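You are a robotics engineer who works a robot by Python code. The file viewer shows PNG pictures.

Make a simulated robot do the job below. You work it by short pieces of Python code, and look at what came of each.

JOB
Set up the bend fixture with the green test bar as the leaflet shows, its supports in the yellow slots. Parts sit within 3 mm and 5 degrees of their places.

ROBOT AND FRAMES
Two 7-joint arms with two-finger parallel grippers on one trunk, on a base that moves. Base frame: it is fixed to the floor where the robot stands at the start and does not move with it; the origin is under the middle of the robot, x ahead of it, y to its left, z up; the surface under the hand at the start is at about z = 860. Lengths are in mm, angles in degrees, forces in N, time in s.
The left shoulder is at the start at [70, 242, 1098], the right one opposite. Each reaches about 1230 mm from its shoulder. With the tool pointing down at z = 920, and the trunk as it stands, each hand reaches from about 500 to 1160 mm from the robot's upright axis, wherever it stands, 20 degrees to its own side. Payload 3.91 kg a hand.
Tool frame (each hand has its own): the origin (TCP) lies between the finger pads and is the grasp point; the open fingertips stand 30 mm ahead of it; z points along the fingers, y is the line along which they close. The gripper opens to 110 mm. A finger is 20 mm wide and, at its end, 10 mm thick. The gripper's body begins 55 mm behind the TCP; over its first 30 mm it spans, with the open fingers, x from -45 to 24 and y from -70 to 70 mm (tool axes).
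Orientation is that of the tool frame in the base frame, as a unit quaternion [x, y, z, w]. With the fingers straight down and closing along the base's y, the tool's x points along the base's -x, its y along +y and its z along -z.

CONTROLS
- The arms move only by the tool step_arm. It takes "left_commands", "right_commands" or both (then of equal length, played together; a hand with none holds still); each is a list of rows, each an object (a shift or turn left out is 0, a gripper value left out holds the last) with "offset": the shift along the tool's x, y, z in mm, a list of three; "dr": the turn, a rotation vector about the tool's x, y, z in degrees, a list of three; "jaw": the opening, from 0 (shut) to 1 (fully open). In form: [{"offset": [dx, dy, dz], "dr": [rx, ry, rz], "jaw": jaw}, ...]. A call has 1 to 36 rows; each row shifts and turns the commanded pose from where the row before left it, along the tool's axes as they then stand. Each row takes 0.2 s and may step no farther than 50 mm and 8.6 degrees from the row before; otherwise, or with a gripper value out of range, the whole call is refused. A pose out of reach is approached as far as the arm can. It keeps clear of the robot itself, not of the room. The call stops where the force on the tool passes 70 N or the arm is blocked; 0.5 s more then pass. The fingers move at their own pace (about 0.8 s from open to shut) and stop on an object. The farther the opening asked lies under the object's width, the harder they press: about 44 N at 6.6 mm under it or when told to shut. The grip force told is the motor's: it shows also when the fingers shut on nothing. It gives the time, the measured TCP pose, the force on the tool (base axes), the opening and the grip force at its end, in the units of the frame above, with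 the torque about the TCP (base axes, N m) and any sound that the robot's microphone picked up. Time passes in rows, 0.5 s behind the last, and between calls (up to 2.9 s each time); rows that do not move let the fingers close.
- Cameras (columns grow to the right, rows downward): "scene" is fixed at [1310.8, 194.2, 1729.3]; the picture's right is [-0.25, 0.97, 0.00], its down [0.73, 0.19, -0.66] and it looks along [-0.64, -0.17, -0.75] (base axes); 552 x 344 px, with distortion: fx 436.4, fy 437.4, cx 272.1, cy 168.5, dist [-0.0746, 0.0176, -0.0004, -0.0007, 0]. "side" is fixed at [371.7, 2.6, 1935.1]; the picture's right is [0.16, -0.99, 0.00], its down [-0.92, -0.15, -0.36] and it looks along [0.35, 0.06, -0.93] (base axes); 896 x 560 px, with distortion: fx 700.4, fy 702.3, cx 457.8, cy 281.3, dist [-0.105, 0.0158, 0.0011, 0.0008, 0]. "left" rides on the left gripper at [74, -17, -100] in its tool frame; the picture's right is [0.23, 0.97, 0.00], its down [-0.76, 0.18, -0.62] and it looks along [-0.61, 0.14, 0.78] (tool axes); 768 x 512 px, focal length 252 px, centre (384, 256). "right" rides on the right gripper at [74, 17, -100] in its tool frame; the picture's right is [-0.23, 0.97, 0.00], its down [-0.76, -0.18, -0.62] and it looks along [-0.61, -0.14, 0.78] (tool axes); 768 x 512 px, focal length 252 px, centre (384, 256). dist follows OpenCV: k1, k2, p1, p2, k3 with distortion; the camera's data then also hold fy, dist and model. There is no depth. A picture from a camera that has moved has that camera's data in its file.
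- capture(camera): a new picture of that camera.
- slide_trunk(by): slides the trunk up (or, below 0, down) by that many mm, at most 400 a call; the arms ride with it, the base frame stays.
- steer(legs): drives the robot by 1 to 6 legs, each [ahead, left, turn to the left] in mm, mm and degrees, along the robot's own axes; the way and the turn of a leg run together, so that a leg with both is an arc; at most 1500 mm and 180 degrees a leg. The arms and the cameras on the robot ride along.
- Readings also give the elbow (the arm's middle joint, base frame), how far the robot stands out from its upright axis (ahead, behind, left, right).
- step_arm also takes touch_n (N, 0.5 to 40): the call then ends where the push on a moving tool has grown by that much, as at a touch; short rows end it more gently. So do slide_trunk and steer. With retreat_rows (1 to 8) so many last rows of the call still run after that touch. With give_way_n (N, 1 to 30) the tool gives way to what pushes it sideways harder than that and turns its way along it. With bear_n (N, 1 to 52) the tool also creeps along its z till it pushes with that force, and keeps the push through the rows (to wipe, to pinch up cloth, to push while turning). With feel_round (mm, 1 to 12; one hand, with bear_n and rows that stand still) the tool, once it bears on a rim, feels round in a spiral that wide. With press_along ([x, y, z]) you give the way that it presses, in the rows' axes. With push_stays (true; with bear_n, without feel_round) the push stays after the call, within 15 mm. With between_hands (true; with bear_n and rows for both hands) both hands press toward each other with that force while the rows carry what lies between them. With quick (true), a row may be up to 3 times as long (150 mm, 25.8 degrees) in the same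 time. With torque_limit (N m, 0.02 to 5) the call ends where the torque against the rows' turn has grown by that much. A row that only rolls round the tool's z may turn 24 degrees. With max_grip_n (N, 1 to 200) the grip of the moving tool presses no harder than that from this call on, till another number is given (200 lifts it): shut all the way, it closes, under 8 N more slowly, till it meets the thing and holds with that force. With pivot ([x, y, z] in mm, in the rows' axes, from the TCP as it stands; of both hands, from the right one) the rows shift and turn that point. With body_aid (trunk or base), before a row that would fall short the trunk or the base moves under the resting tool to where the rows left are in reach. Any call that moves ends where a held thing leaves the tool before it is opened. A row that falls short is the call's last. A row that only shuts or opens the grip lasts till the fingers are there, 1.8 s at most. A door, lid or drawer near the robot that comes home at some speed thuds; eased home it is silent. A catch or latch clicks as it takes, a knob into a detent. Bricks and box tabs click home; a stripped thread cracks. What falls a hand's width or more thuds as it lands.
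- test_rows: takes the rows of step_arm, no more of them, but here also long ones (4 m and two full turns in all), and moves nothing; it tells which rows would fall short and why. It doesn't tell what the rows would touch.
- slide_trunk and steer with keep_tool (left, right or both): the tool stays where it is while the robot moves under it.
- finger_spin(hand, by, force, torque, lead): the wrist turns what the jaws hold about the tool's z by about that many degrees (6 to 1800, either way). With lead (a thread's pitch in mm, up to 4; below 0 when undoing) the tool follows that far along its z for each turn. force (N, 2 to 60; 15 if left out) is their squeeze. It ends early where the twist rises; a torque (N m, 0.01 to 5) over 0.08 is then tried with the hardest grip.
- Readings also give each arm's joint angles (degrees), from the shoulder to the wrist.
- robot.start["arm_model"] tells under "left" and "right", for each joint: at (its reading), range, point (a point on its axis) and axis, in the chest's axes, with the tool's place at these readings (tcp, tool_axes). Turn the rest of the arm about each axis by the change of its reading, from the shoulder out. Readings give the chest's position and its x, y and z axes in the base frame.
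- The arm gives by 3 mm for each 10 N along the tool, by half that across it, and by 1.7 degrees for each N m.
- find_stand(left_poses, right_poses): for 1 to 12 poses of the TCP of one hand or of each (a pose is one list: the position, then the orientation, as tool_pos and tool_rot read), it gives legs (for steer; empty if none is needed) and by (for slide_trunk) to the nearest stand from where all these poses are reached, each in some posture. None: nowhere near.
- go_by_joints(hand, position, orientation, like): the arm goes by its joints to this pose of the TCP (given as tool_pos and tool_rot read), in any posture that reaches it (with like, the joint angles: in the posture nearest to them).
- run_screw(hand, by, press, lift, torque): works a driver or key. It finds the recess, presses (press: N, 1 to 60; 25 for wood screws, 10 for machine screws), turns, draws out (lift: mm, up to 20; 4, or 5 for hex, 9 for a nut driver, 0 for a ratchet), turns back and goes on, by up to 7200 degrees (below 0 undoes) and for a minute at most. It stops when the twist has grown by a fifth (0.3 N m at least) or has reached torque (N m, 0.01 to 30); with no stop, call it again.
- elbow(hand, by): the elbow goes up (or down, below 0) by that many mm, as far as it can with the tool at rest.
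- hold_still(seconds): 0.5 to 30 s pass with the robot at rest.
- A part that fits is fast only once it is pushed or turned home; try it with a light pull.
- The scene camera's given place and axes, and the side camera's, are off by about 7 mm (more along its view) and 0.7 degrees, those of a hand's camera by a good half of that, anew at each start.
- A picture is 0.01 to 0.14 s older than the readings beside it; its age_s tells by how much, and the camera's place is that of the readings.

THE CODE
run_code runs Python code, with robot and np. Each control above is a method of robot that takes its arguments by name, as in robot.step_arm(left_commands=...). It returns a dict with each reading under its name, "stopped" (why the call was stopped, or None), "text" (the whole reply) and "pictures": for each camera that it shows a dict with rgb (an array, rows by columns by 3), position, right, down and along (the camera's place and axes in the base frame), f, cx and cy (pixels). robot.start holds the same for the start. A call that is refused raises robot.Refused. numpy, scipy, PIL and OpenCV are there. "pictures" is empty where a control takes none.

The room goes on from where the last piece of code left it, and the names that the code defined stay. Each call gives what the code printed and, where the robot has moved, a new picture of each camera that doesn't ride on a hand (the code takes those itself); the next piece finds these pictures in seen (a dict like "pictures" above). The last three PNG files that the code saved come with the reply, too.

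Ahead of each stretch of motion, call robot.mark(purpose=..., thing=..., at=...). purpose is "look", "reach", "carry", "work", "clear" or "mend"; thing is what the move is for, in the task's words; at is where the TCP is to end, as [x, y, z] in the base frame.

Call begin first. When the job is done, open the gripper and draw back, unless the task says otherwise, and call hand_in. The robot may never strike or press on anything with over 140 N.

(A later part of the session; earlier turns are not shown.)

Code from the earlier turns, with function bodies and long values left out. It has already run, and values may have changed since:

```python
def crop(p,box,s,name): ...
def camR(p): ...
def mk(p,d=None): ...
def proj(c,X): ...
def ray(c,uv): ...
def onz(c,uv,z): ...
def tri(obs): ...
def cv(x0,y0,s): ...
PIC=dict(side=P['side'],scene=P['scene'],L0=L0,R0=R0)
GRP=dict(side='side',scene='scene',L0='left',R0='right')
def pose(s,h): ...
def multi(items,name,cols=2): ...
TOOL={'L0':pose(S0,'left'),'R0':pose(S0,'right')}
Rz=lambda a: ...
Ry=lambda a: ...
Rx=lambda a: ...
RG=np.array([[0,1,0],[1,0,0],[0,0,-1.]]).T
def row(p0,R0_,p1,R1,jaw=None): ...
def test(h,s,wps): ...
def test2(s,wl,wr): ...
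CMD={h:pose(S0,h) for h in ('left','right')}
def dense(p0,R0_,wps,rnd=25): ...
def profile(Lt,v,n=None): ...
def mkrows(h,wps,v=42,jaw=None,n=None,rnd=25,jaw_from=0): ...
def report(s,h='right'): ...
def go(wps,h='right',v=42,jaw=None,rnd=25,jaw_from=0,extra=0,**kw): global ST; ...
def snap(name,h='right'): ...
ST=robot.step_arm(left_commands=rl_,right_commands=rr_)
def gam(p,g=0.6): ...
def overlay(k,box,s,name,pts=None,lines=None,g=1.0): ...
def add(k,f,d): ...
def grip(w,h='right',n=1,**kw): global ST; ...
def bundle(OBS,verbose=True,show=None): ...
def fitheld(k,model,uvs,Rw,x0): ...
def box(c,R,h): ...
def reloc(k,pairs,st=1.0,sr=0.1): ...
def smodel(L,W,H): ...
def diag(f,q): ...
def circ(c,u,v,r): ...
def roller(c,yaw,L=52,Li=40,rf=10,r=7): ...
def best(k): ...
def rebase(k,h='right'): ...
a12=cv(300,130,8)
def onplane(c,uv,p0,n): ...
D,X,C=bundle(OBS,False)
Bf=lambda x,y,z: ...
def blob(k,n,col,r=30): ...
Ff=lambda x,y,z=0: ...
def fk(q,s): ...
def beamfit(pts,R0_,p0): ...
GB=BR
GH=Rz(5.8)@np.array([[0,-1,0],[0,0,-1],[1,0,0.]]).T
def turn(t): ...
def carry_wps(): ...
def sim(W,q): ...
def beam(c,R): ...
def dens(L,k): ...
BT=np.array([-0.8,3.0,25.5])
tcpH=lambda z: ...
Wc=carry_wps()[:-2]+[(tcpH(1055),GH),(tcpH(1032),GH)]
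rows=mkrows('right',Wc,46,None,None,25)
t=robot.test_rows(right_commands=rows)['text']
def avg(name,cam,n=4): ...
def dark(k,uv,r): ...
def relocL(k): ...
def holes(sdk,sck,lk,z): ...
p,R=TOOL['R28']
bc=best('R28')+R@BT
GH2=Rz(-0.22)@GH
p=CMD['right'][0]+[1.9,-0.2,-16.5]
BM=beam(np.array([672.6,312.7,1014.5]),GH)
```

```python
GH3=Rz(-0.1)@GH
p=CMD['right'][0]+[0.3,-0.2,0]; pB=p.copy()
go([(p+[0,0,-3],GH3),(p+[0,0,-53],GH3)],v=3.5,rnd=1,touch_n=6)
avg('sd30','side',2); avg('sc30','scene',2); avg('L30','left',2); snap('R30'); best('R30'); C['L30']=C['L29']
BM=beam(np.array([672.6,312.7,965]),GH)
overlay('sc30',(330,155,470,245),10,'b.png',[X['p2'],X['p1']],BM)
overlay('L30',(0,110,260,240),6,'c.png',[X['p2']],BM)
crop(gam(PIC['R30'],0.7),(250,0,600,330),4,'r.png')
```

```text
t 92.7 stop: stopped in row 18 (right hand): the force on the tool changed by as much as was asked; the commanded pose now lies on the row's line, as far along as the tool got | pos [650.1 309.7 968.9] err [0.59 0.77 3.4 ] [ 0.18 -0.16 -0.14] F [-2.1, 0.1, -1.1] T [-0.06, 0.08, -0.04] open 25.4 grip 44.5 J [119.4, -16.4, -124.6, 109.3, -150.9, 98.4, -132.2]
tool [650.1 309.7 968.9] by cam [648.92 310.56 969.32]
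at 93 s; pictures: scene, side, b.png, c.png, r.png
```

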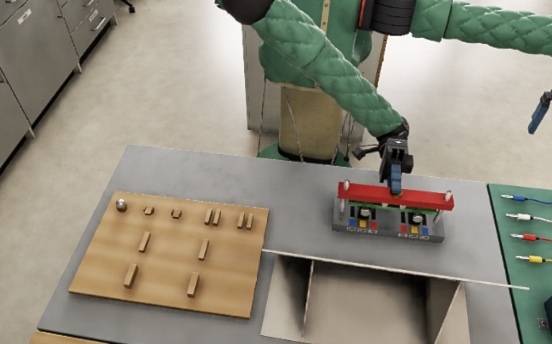

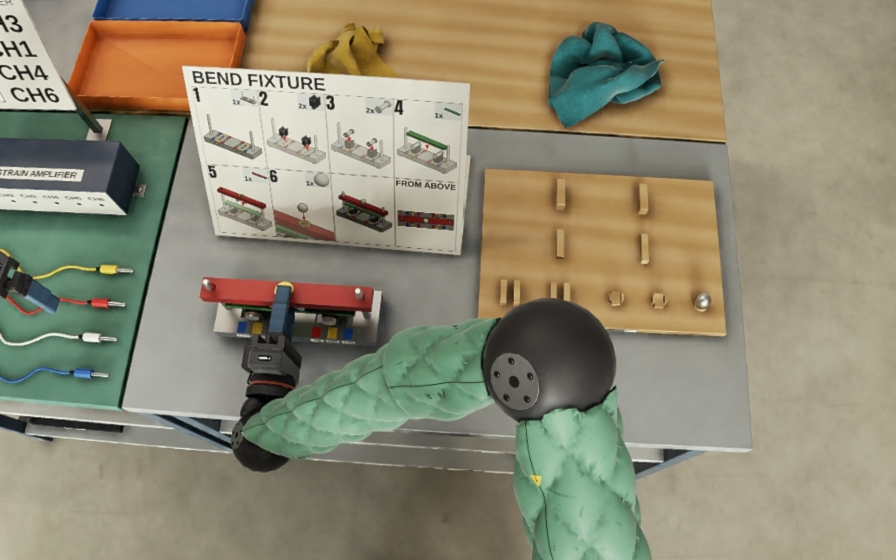

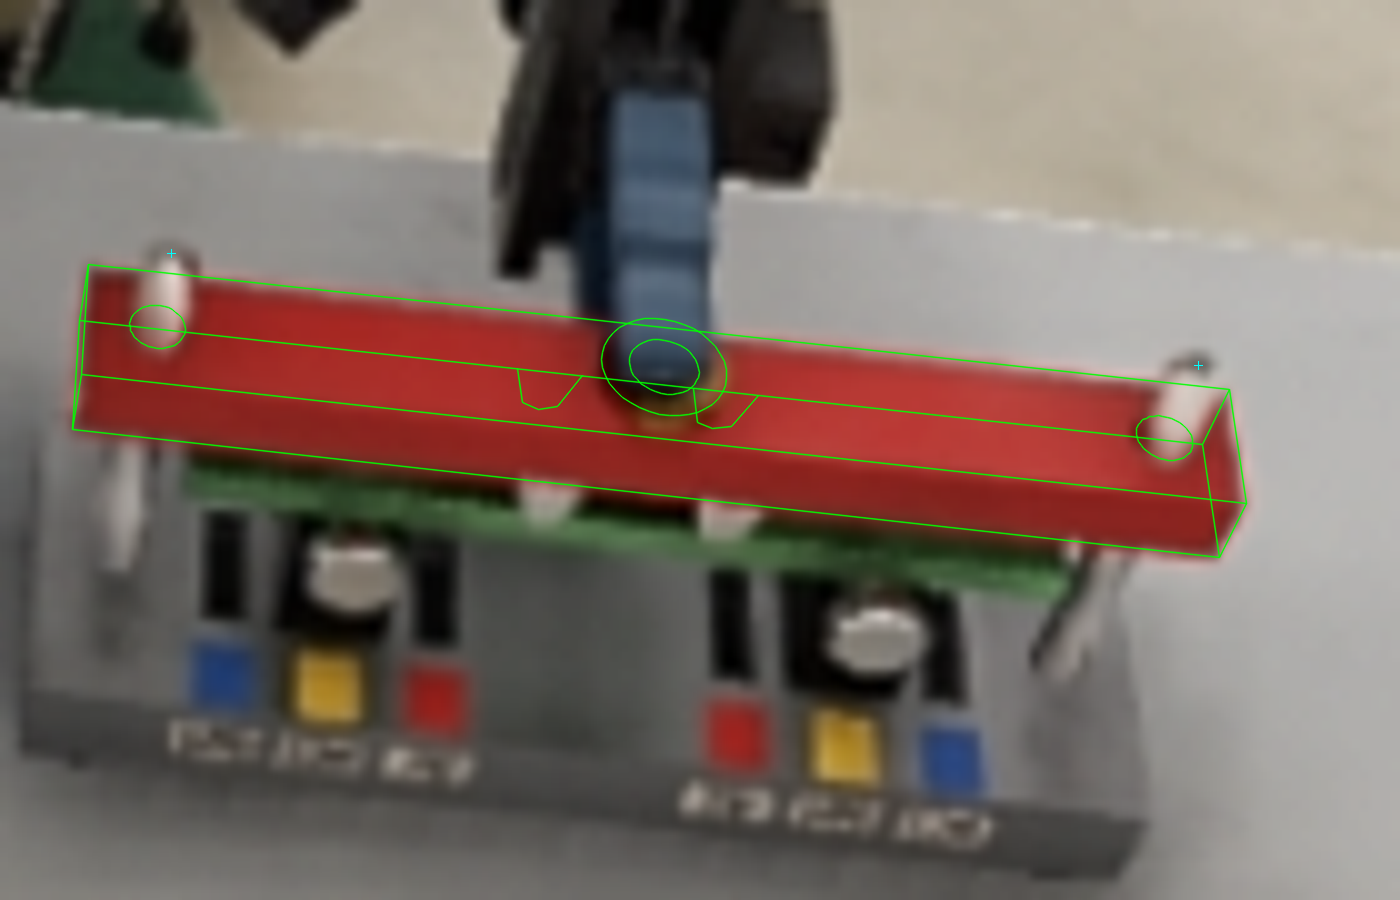

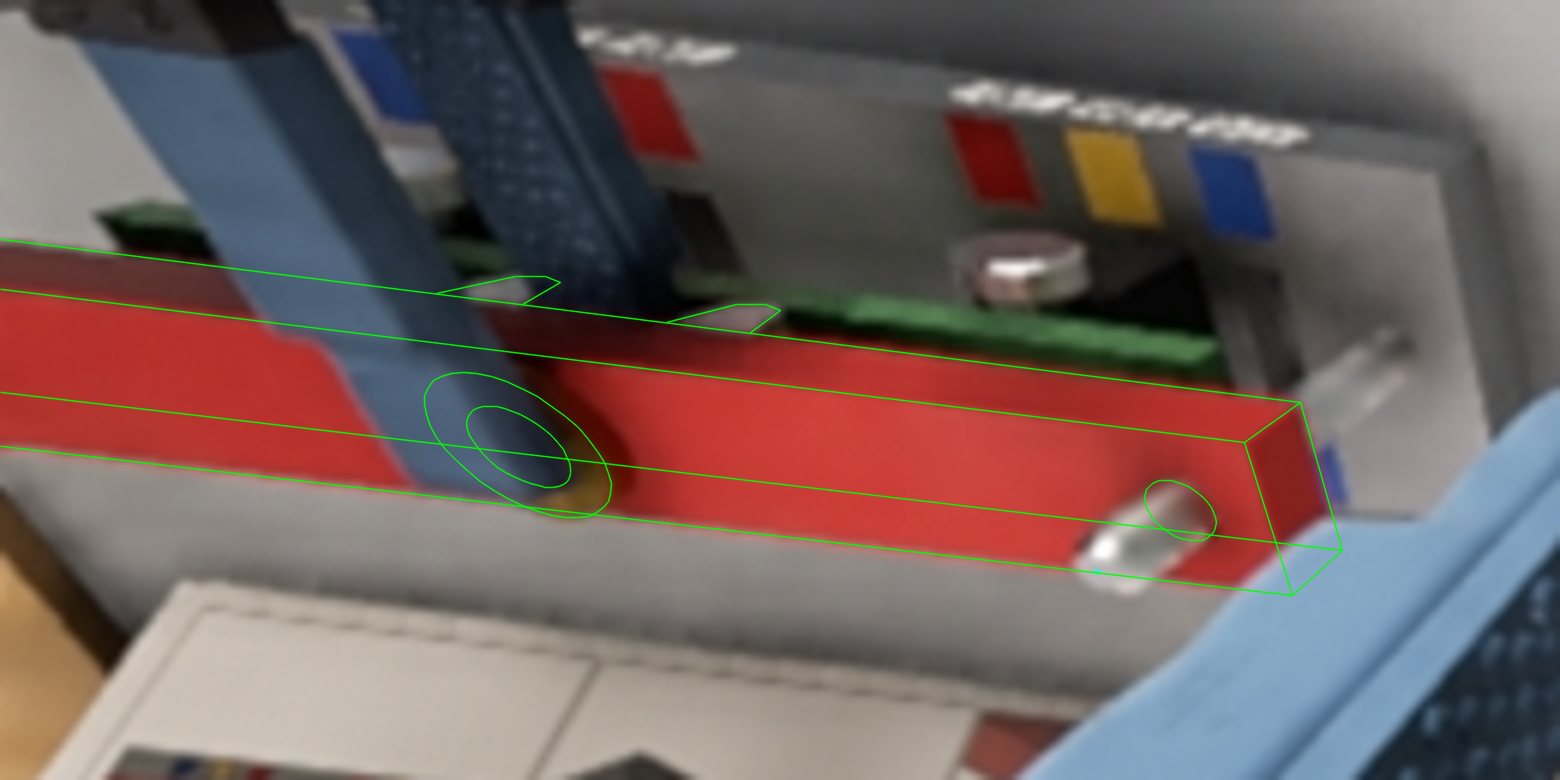

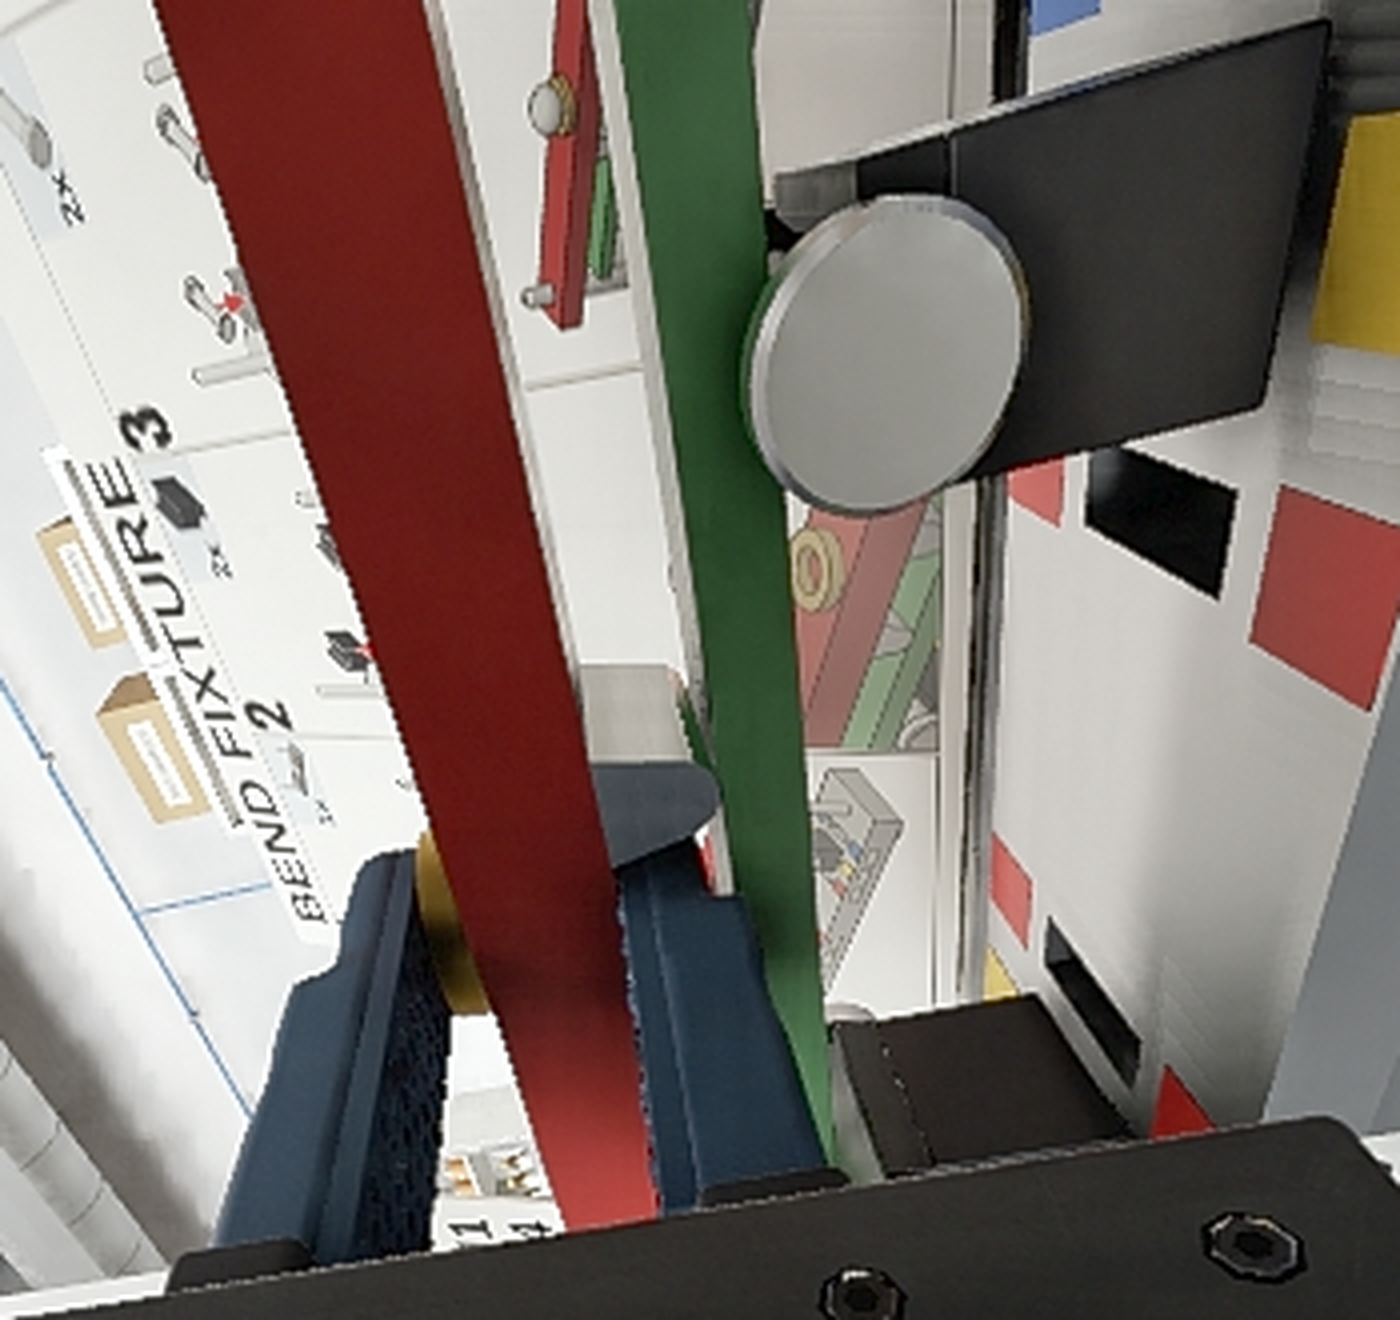

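```python
CMD['right']=(np.array([pB[0],pB[1],969.0]),GH3)
robot.mark(purpose='clear',thing='red loading beam',at=(CMD['right'][0]-GH3[:,2]*45).tolist())
grip(29.0)
snap('R31'); best('R31')
multi([(gam(PIC['R30'],.5),(340,160,460,290),6),(gam(PIC['R31'],.5),(340,160,460,290),6)],'c.png')
```

```text
t 93.8 stop: None | pos [650.  309.8 969.1] err [0.49 0.87 0.1 ] [ 0.01 -0.11 -0.2 ] F [0.1, -0.2, -0.6] T [-0.02, 0.02, -0.03] open 28.7 grip 0.0 J [119.4, -16.4, -124.6, 109.2, -150.8, 98.4, -132.2]
tool [650.  309.8 969.1] by cam [648.92 310.62 969.39]
at 94 s; pictures: scene, side, c.png
```

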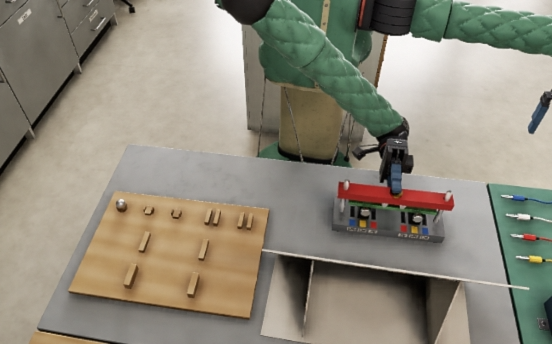

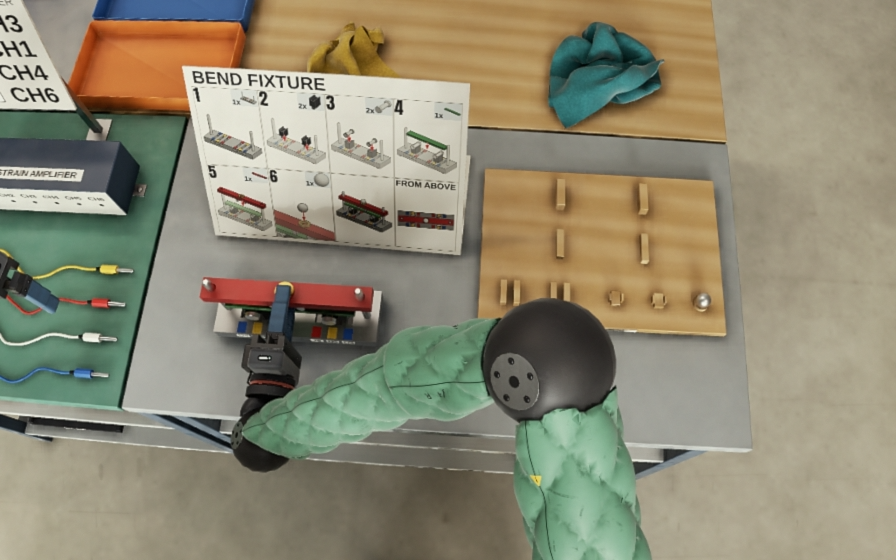

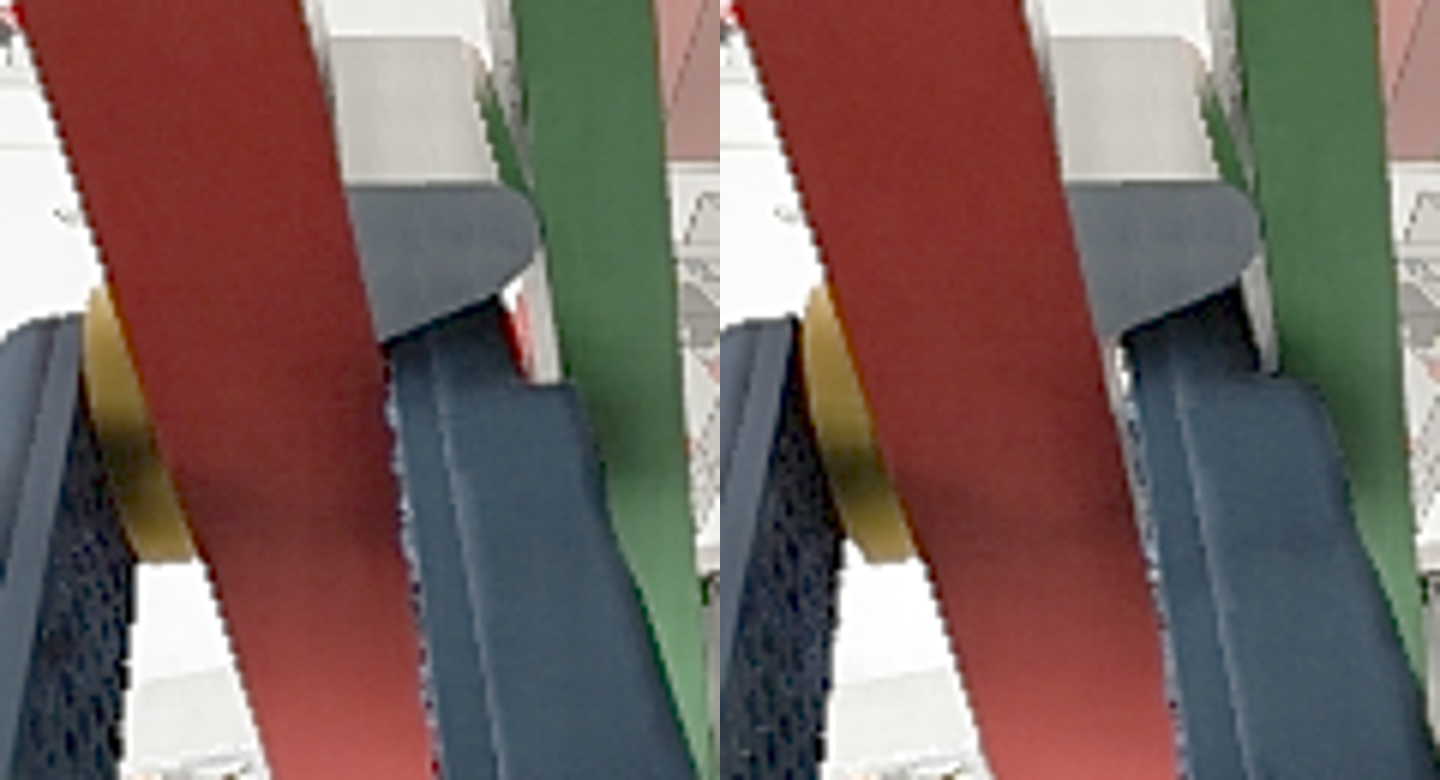

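```python
p=CMD['right'][0]
go([(p-GH3[:,2]*34,GH3)],v=5,touch_n=3)
snap('R32'); best('R32'); crop(gam(PIC['R32'],0.7),(250,0,600,330),4,'r.png')
# plan the way to the ball
BALL=X['ball']; print(BALL)
p=CMD['right'][0]
for roll in (90,60,30,0):
    def turn2(t,roll=roll): return Rz(5.8)@Ry(-90+90*t)@Rz(180-(180-roll)*t)@RG
    A=p-GH3[:,2]*25+[0,0,70]; Bq=np.array([620,-50,1090.]); E_=BALL+[0,0,130]
    Wb=[(p-GH3[:,2]*15+[0,0,15],GH3),(A,GH3)]+[((1-t)**2*A+2*t*(1-t)*Bq+t*t*E_,turn2(t)) for t in np.linspace(0,1,9)[1:]]+[(BALL+[0,0,24],turn2(1))]
    print(roll); 
    if roll in(90,0): sim(Wb+[([700,100,1060],turn2(1)),([672,312,1060],turn2(1)),([672,312,1014],turn2(1))],ST['right_joint angles'])
    test('right',ST,Wb+[([700,100,1060],turn2(1)),([672,312,1060],turn2(1)),([672,312,1014],turn2(1))])
```

```text
t 96.3 stop: None | pos [615.8 306.3 969.5] err [0.12 0.75 0.5 ] [ 0.06 -0.05 -0.14] F [0.1, 0.1, 0.5] T [0.03, -0.01, -0.01] open 28.7 grip 0.1 J [120.1, -17.3, -123.3, 112.3, -149.2, 101.6, -131.0]
tool [615.8 306.3 969.5] by cam [615.15 307.4  970.47]
[ 796.07 -321.96  887.76]
90
[601. 304. 984.] [ 121.  -17. -122.  114. -149.  102. -131.] elbow [ 514.  -47. 1344.] wrist [412. 285. 984.] ends [612. 434. 984.] [638. 179. 984.]
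[ 591.  303. 1039.] [ 125.  -14. -118.  116. -146.  101. -134.] elbow [ 502.  -69. 1379.] wrist [ 402.  284. 1039.] ends [ 602.  433. 1039.] [ 628.  178. 1039.]
[ 600.  216. 1050.] [ 128.   -3. -118.  124. -140.   91. -124.] elbow [ 501. -167. 1419.] wrist [ 415.  197. 1087.] ends [ 616.  344. 1070.] [ 632.   93. 1021.]
[ 615.  132. 1057.] [ 131.    8. -120.  130. -135.   80. -118.] elbow [ 485. -273. 1443.] wrist [ 440.  114. 1129.] ends [ 644.  253. 1093.] [ 630.   14. 1002.]
[ 633.   50. 1060.] [ 134.   19. -123.  132. -128.   68. -116.] elbow [ 456. -379. 1448.] wrist [ 476.   34. 1165.] ends [ 682.  162. 1105.] [625. -58. 987.]
[ 657.  -30. 1059.] [ 136.   29. -126.  131. -116.   59. -121.] elbow [ 422. -470. 1435.] wrist [ 523.  -43. 1193.] ends [ 728.   69. 1106.] [ 619. -124.  978.]
[ 685. -107. 1055.] [ 136.   37. -130.  126. -101.   55. -130.] elbow [ 392. -537. 1410.] wrist [ 580. -117. 1212.] ends [ 779.  -26. 1093.] [ 617. -185.  975.]
[ 717. -181. 1046.] [ 136.   43. -132.  119.  -85.   57. -139.] elbow [ 375. -578. 1383.] wrist [ 645. -188. 1222.] ends [ 830. -120. 1069.] [ 623. -240.  978.]
[ 754. -253. 1034.] [ 134.   45. -134.  110.  -73.   64. -145.] elbow [ 376. -594. 1361.] wrist [ 717. -256. 1220.] ends [ 879. -215. 1034.] [ 639. -290.  985.]
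[ 796. -322. 1018.] [ 130.   44. -136.   98.  -63.   72. -148.] elbow [ 395. -590. 1342.] wrist [ 796. -322. 1208.] ends [ 923. -309.  993.] [ 669. -335.  993.]
[ 796. -322.  912.] [ 124.   43. -139.   99.  -67.   64. -146.] elbow [ 423. -586. 1307.] wrist [ 796. -322. 1102.] ends [ 923. -309.  887.] [ 669. -335.  887.]
[ 700  100 1060] [ 129.   13. -121.   99.  -53.   67. -118.] elbow [ 495. -323. 1421.] wrist [ 700.  100. 1250.] ends [ 827.  113. 1036.] [ 573.   87. 1036.]
[ 672  312 1060] [ 126.   -6. -116.   83.  -48.   70. -112.] elbow [ 509. -137. 1400.] wrist [ 672.  312. 1250.] ends [ 799.  325. 1036.] [ 545.  299. 1036.]
[ 672  312 1014] [ 124.   -7. -118.   84.  -50.   67. -111.] elbow [ 520. -131. 1381.] wrist [ 672.  312. 1204.] ends [799. 325. 990.] [545. 299. 990.]
every row is in reach
60
every row is in reach
30
every row is in reach
0
[601. 304. 984.] [ 121.  -17. -122.  114. -149.  102. -131.] elbow [ 514.  -47. 1344.] wrist [412. 285. 984.] ends [612. 434. 984.] [638. 179. 984.]
[ 591.  303. 1039.] [ 125.  -14. -118.  116. -146.  101. -134.] elbow [ 502.  -69. 1379.] wrist [ 402.  284. 1039.] ends [ 602.  433. 1039.] [ 628.  178. 1039.]
[ 600.  216. 1050.] [ 127.   -3. -118.  124. -141.   92. -113.] elbow [ 505. -171. 1414.] wrist [ 415.  197. 1087.] ends [ 622.  337. 1093.] [627. 100. 997.]
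[ 615.  132. 1057.] [ 130.    9. -119.  130. -135.   81.  -96.] elbow [ 492. -280. 1434.] wrist [ 440.  114. 1129.] ends [ 662.  227. 1131.] [612.  40. 964.]
[ 633.   50. 1060.] [ 132.   20. -121.  132. -128.   70.  -84.] elbow [ 465. -388. 1435.] wrist [ 476.   34. 1165.] ends [ 714.  107. 1145.] [593.  -4. 948.]
[ 657.  -30. 1059.] [ 134.   31. -124.  131. -116.   61.  -77.] elbow [ 430. -480. 1419.] wrist [ 523.  -43. 1194.] ends [ 764.  -19. 1132.] [584. -37. 951.]
[ 685. -107. 1055.] [ 134.   39. -127.  126. -102.   57.  -74.] elbow [ 398. -547. 1393.] wrist [ 580. -117. 1213.] ends [ 801. -144. 1100.] [595. -66. 969.]
[ 717. -181. 1046.] [ 134.   44. -129.  119.  -87.   60.  -71.] elbow [ 379. -587. 1367.] wrist [ 645. -188. 1222.] ends [ 819. -262. 1058.] [634. -98. 989.]
[ 754. -253. 1034.] [ 132.   46. -131.  110.  -74.   66.  -66.] elbow [ 378. -602. 1346.] wrist [ 718. -256. 1220.] ends [ 819. -365. 1019.] [ 699. -139. 1000.]
[ 796. -322. 1018.] [ 128.   45. -133.   98.  -65.   74.  -57.] elbow [ 396. -598. 1330.] wrist [ 796. -322. 1208.] ends [ 809. -449.  993.] [ 783. -195.  993.]
[ 796. -322.  912.] [ 122.   45. -136.   99.  -69.   66.  -55.] elbow [ 422. -594. 1294.] wrist [ 796. -322. 1102.] ends [ 809. -449.  887.] [ 783. -195.  887.]
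[ 700  100 1060] [ 127.   14. -119.   99.  -55.   69.  -27.] elbow [ 501. -331. 1410.] wrist [ 700.  100. 1250.] ends [ 713.  -27. 1036.] [ 687.  227. 1036.]
[ 672  312 1060] [ 125.   -6. -114.   83.  -50.   71.  -21.] elbow [ 516. -142. 1391.] wrist [ 672.  312. 1250.] ends [ 685.  185. 1036.] [ 659.  439. 1036.]
[ 672  312 1014] [ 122.   -6. -116.   84.  -52.   68.  -20.] elbow [ 527. -137. 1372.] wrist [ 672.  312. 1204.] ends [685. 185. 990.] [659. 439. 990.]
every row is in reach
at 96 s; pictures: scene, side, r.png
```

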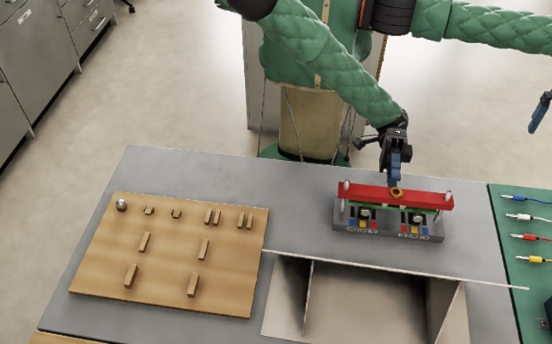

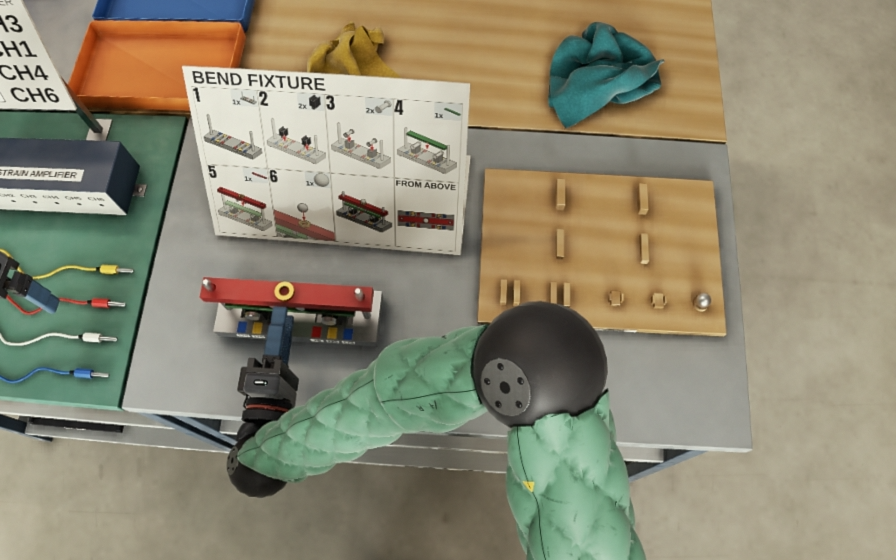

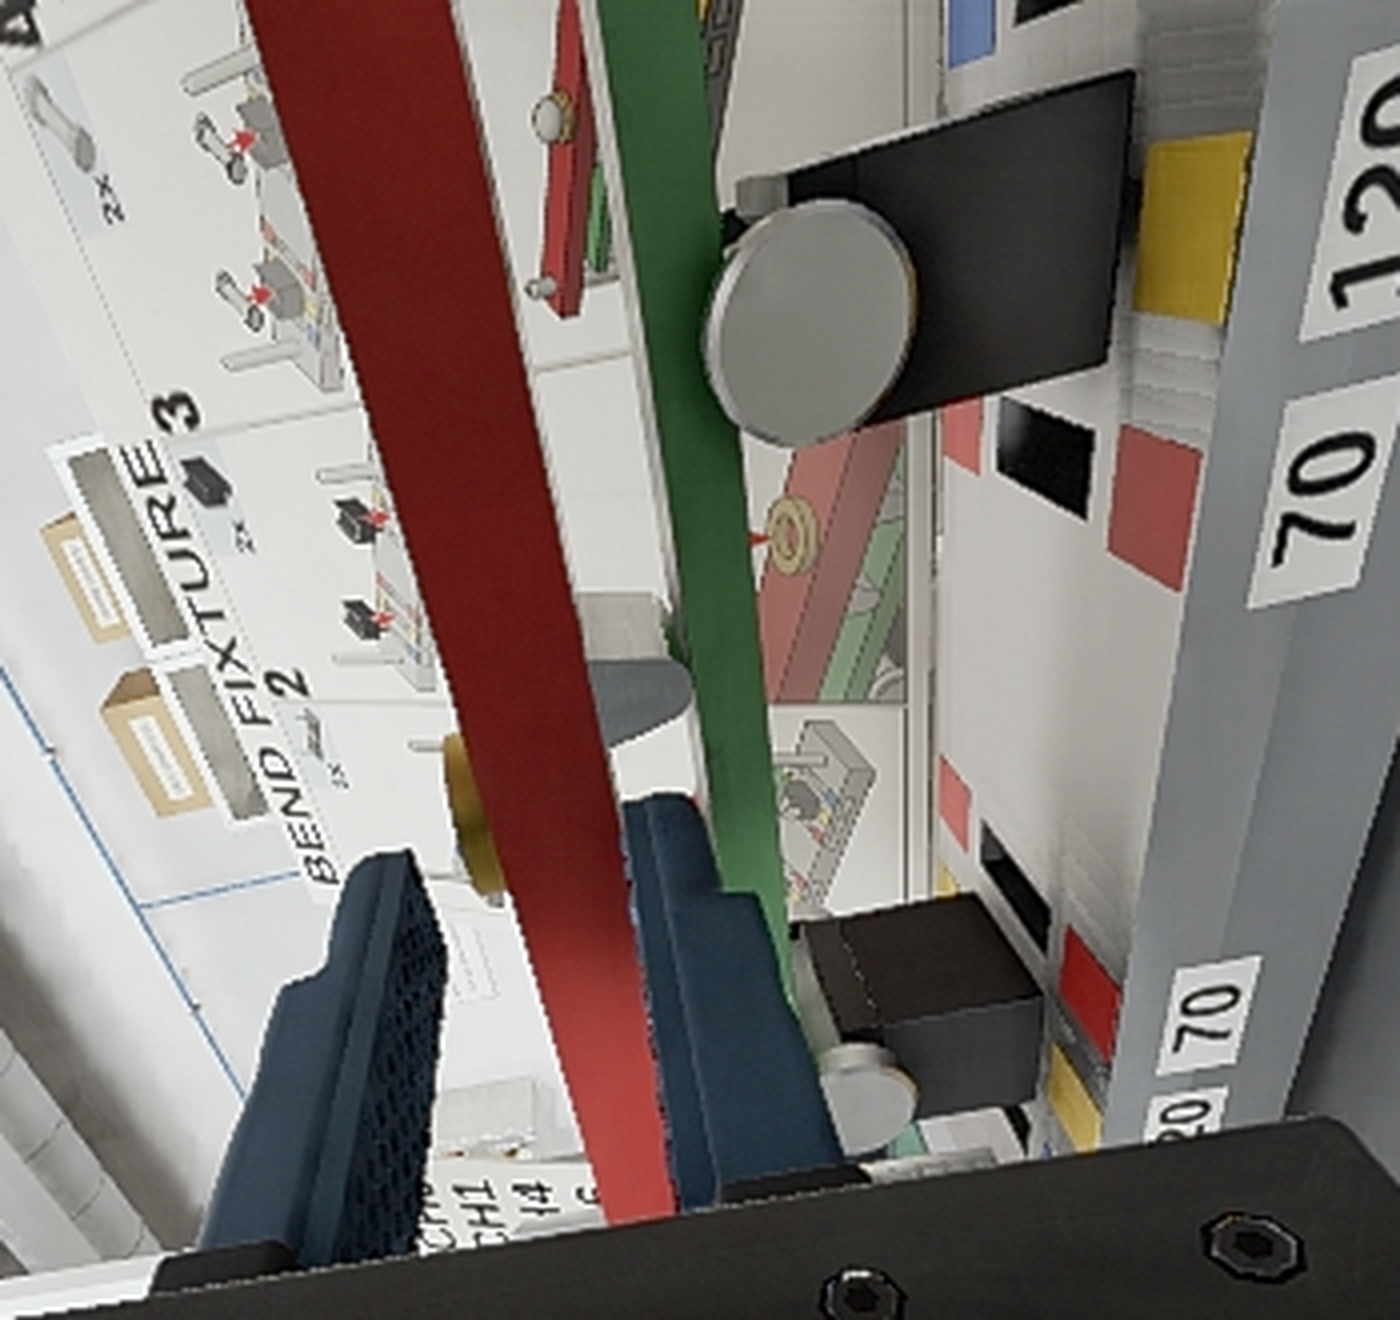

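```python
def turn2(t,roll=70): return Rz(5.8)@Ry(-90+90*t)@Rz(180-(180-roll)*t)@RG
GK=turn2(1); p=CMD['right'][0]
A=p-GH3[:,2]*25+[0,-20,60]; Bq=np.array([600,-50,1090.]); E_=BALL+[0,0,120]
Wb=[(p-GH3[:,2]*15+[0,0,15],GH3),(A,GH3)]+[((1-t)**2*A+2*t*(1-t)*Bq+t*t*E_,turn2(t)) for t in np.linspace(0,1,9)[1:]]+[(BALL+[0,0,58],GK)]
robot.mark(purpose='reach',thing='ball',at=(BALL+[0,0,25]).tolist())
go(Wb,v=44,jaw=44,jaw_from=40,extra=2)
snap('R33'); best('R33'); avg('sd33','side'); avg('sc33','scene'); avg('L33','left')
def sph(k,c,r):
    d=c-C[k]['t']; d/=np.linalg.norm(d); u=np.cross(d,[1,0,0]); u/=np.linalg.norm(u); return [circ(c,u,np.cross(d,u),r)]
overlay('R33',(300,130,460,290),8,'c.png',[BALL],sph('R33',BALL,12),g=0.8)
overlay('sd33',(190,255,390,355),7,'a.png',[X['p2'],X['p1']],BM[6:10])
overlay('sc33',(330,165,470,250),10,'b.png',[X['p2'],X['p1']],BM[6:10]+box([672.7,312.8,936.3],Rz(5.8),np.array([14.7,100,4.7])))
```

```text
t 101.9 stop: None | pos [ 794.4 -320.3  944.8] err [-1.67  1.66 -0.96] [ 0.23 -0.03 -0.16] F [0.1, -0.2, 0.4] T [-0.02, -0.01, 0.0] open 43.8 grip 0.1 J [107.5, 52.7, -109.0, 100.5, -80.6, 82.8, -120.1]
tool [ 794.4 -320.3  944.8] by cam [ 796.07 -321.3   946.  ]
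at 102 s; pictures: scene, side, c.png, a.png, b.png
```

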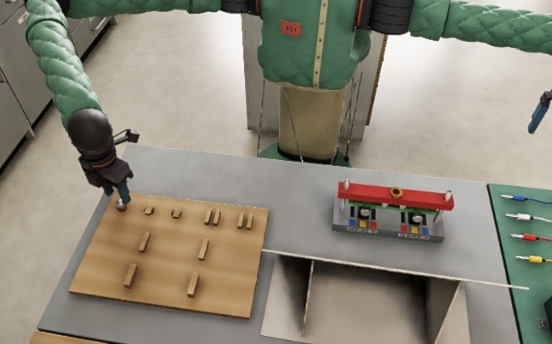

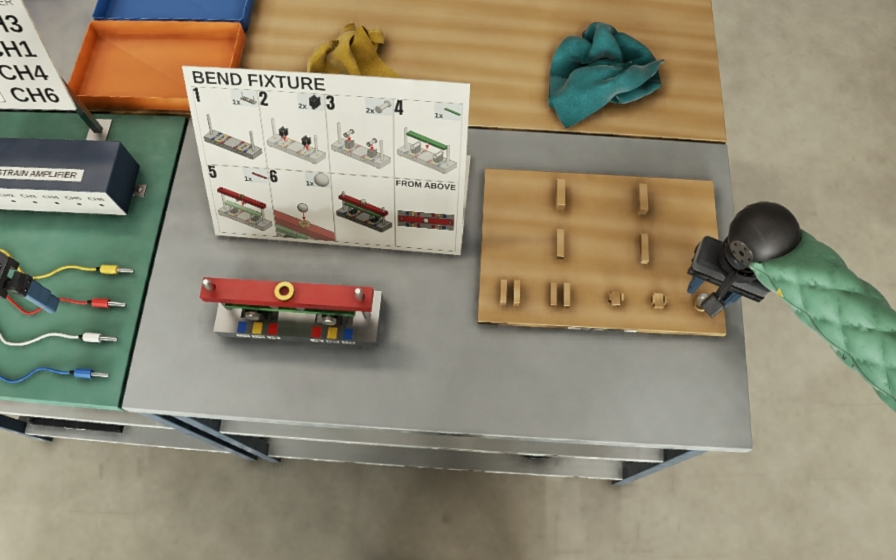

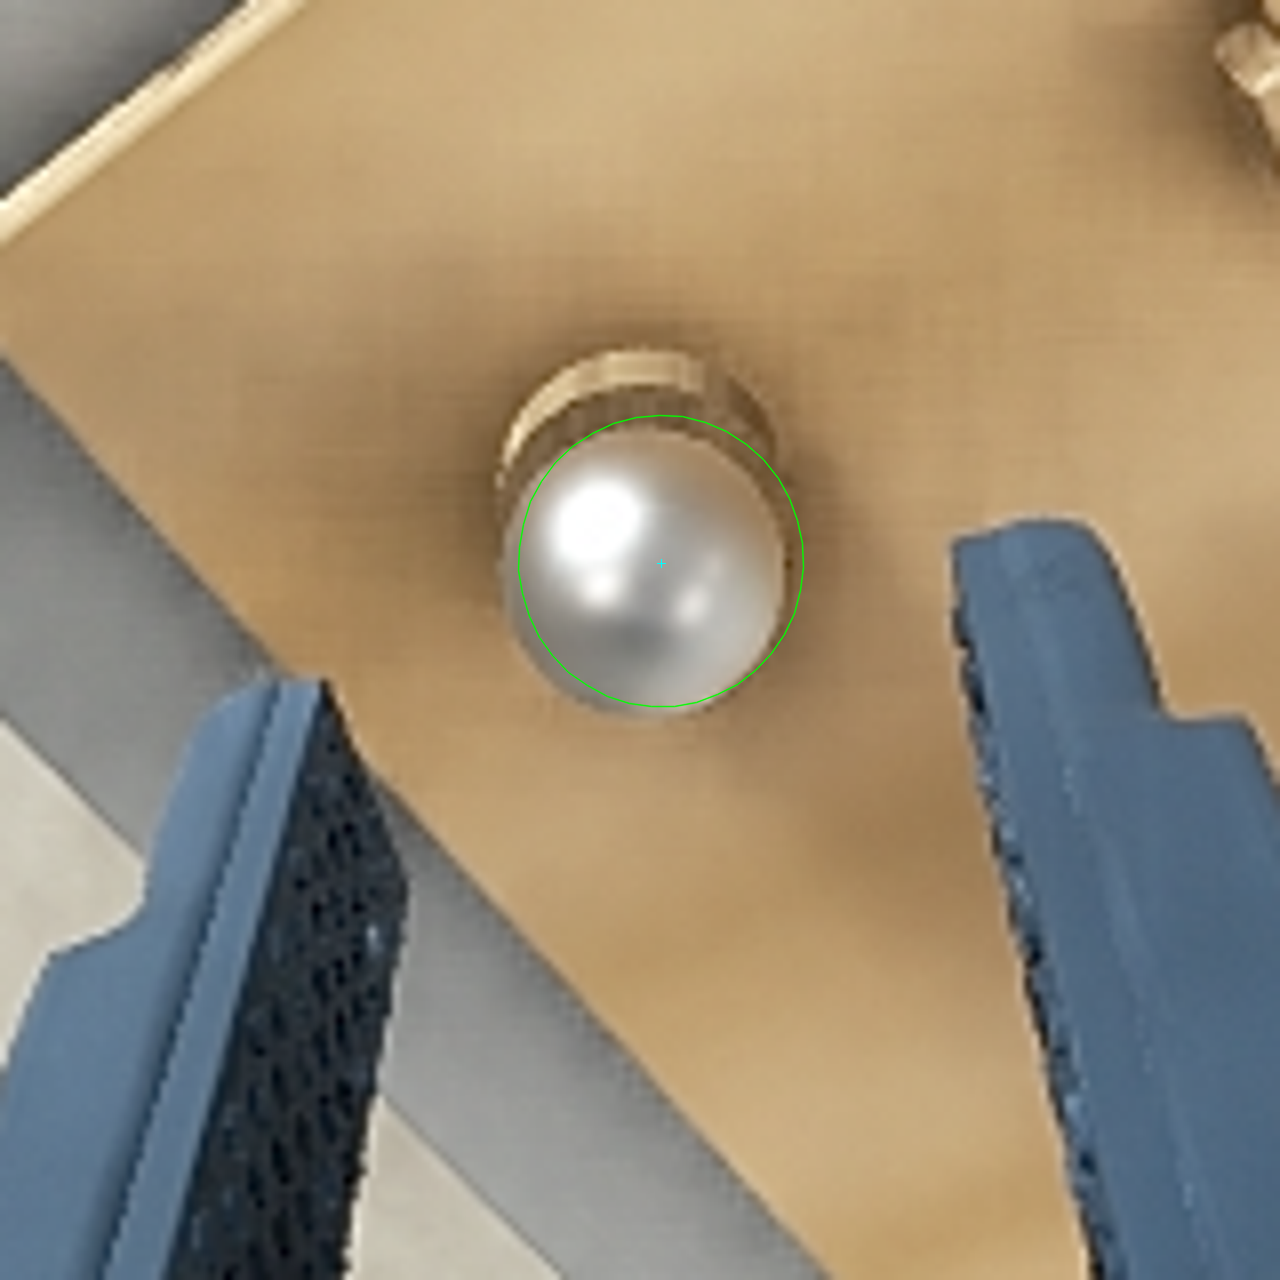

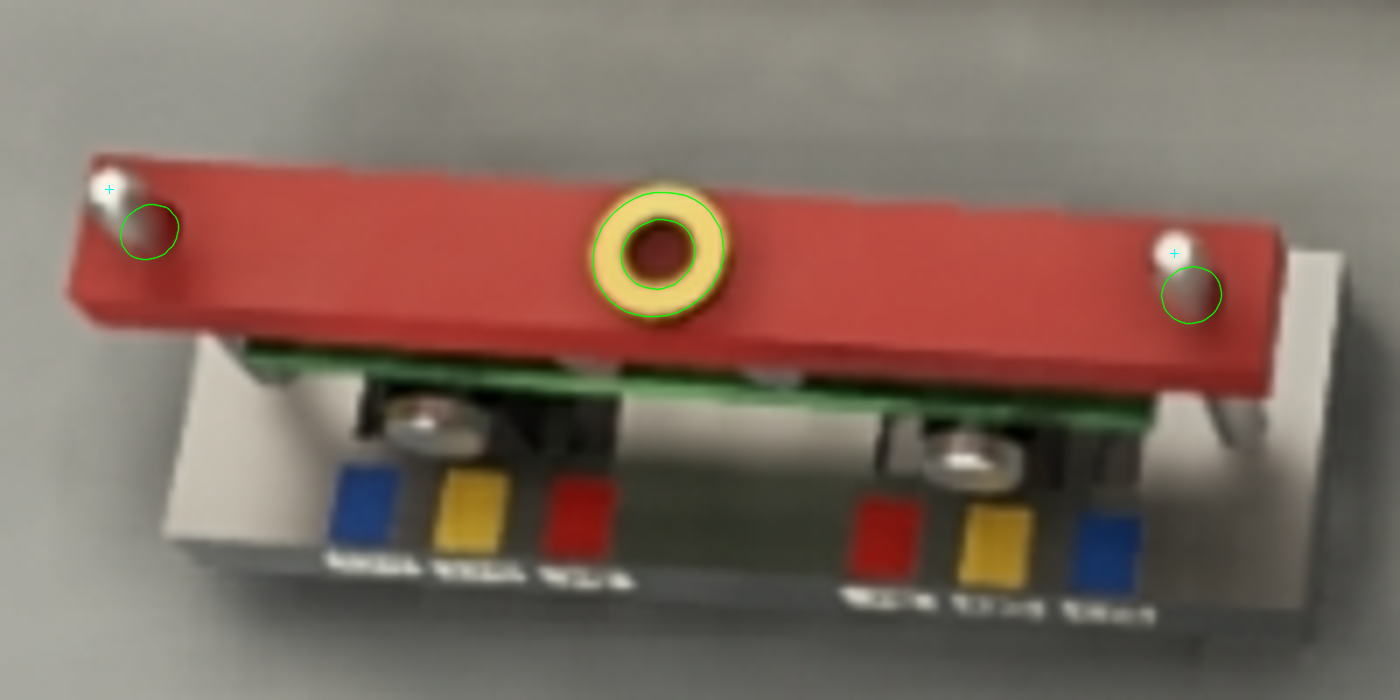

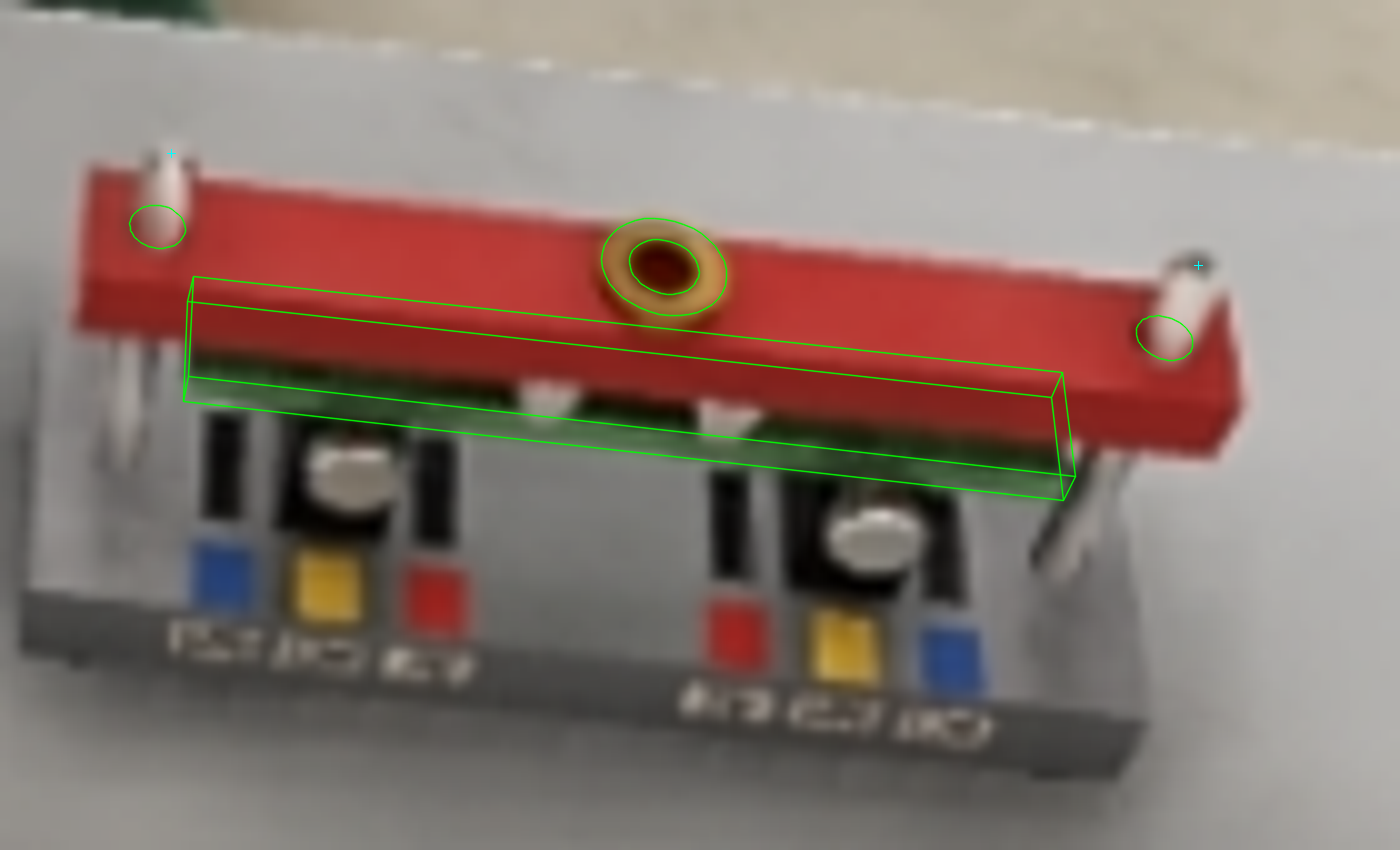

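```python
b=onz(C['R33'],a12(644,573),887.6); sh=b-np.array([796.07,-321.3,887.6]); print(sh)
p=CMD['right'][0]+sh*0.85; p[2]=912.0
go([(p,GK)],v=13)
snap('R34'); best('R34')
grip(0); snap('R35'); best('R35')
multi([(gam(PIC['R34'],.7),(310,160,450,290),5),(gam(PIC['R35'],.7),(310,160,450,290),5)],'c.png')
```

```text
[ 0.24 -2.37  0.  ]
t 103.1 stop: None | pos [ 795.1 -323.5  911. ] err [-1.18  0.47 -1.  ] [ 0.23 -0.03 -0.16] F [0.1, -0.2, -0.3] T [-0.01, 0.02, 0.0] open 43.8 grip 0.0 J [105.7, 52.8, -110.3, 100.7, -82.2, 80.2, -120.1]
tool [ 795.1 -323.5  911. ] by cam [ 795.37 -321.2   911.3 ]
t 103.7 stop: None | pos [ 794.8 -323.7  911.1] err [-1.48  0.27 -0.9 ] [ 0.23 -0.03 -0.16] F [-0.6, 2.1, 0.6] T [0.05, 0.0, 0.03] open 22.2 grip 43.4 J [105.7, 52.7, -110.3, 100.6, -82.1, 80.3, -120.1]
tool [ 794.8 -323.7  911.1] by cam [ 796.67 -321.7   912.3 ]
at 104 s; pictures: scene, side, c.png
```

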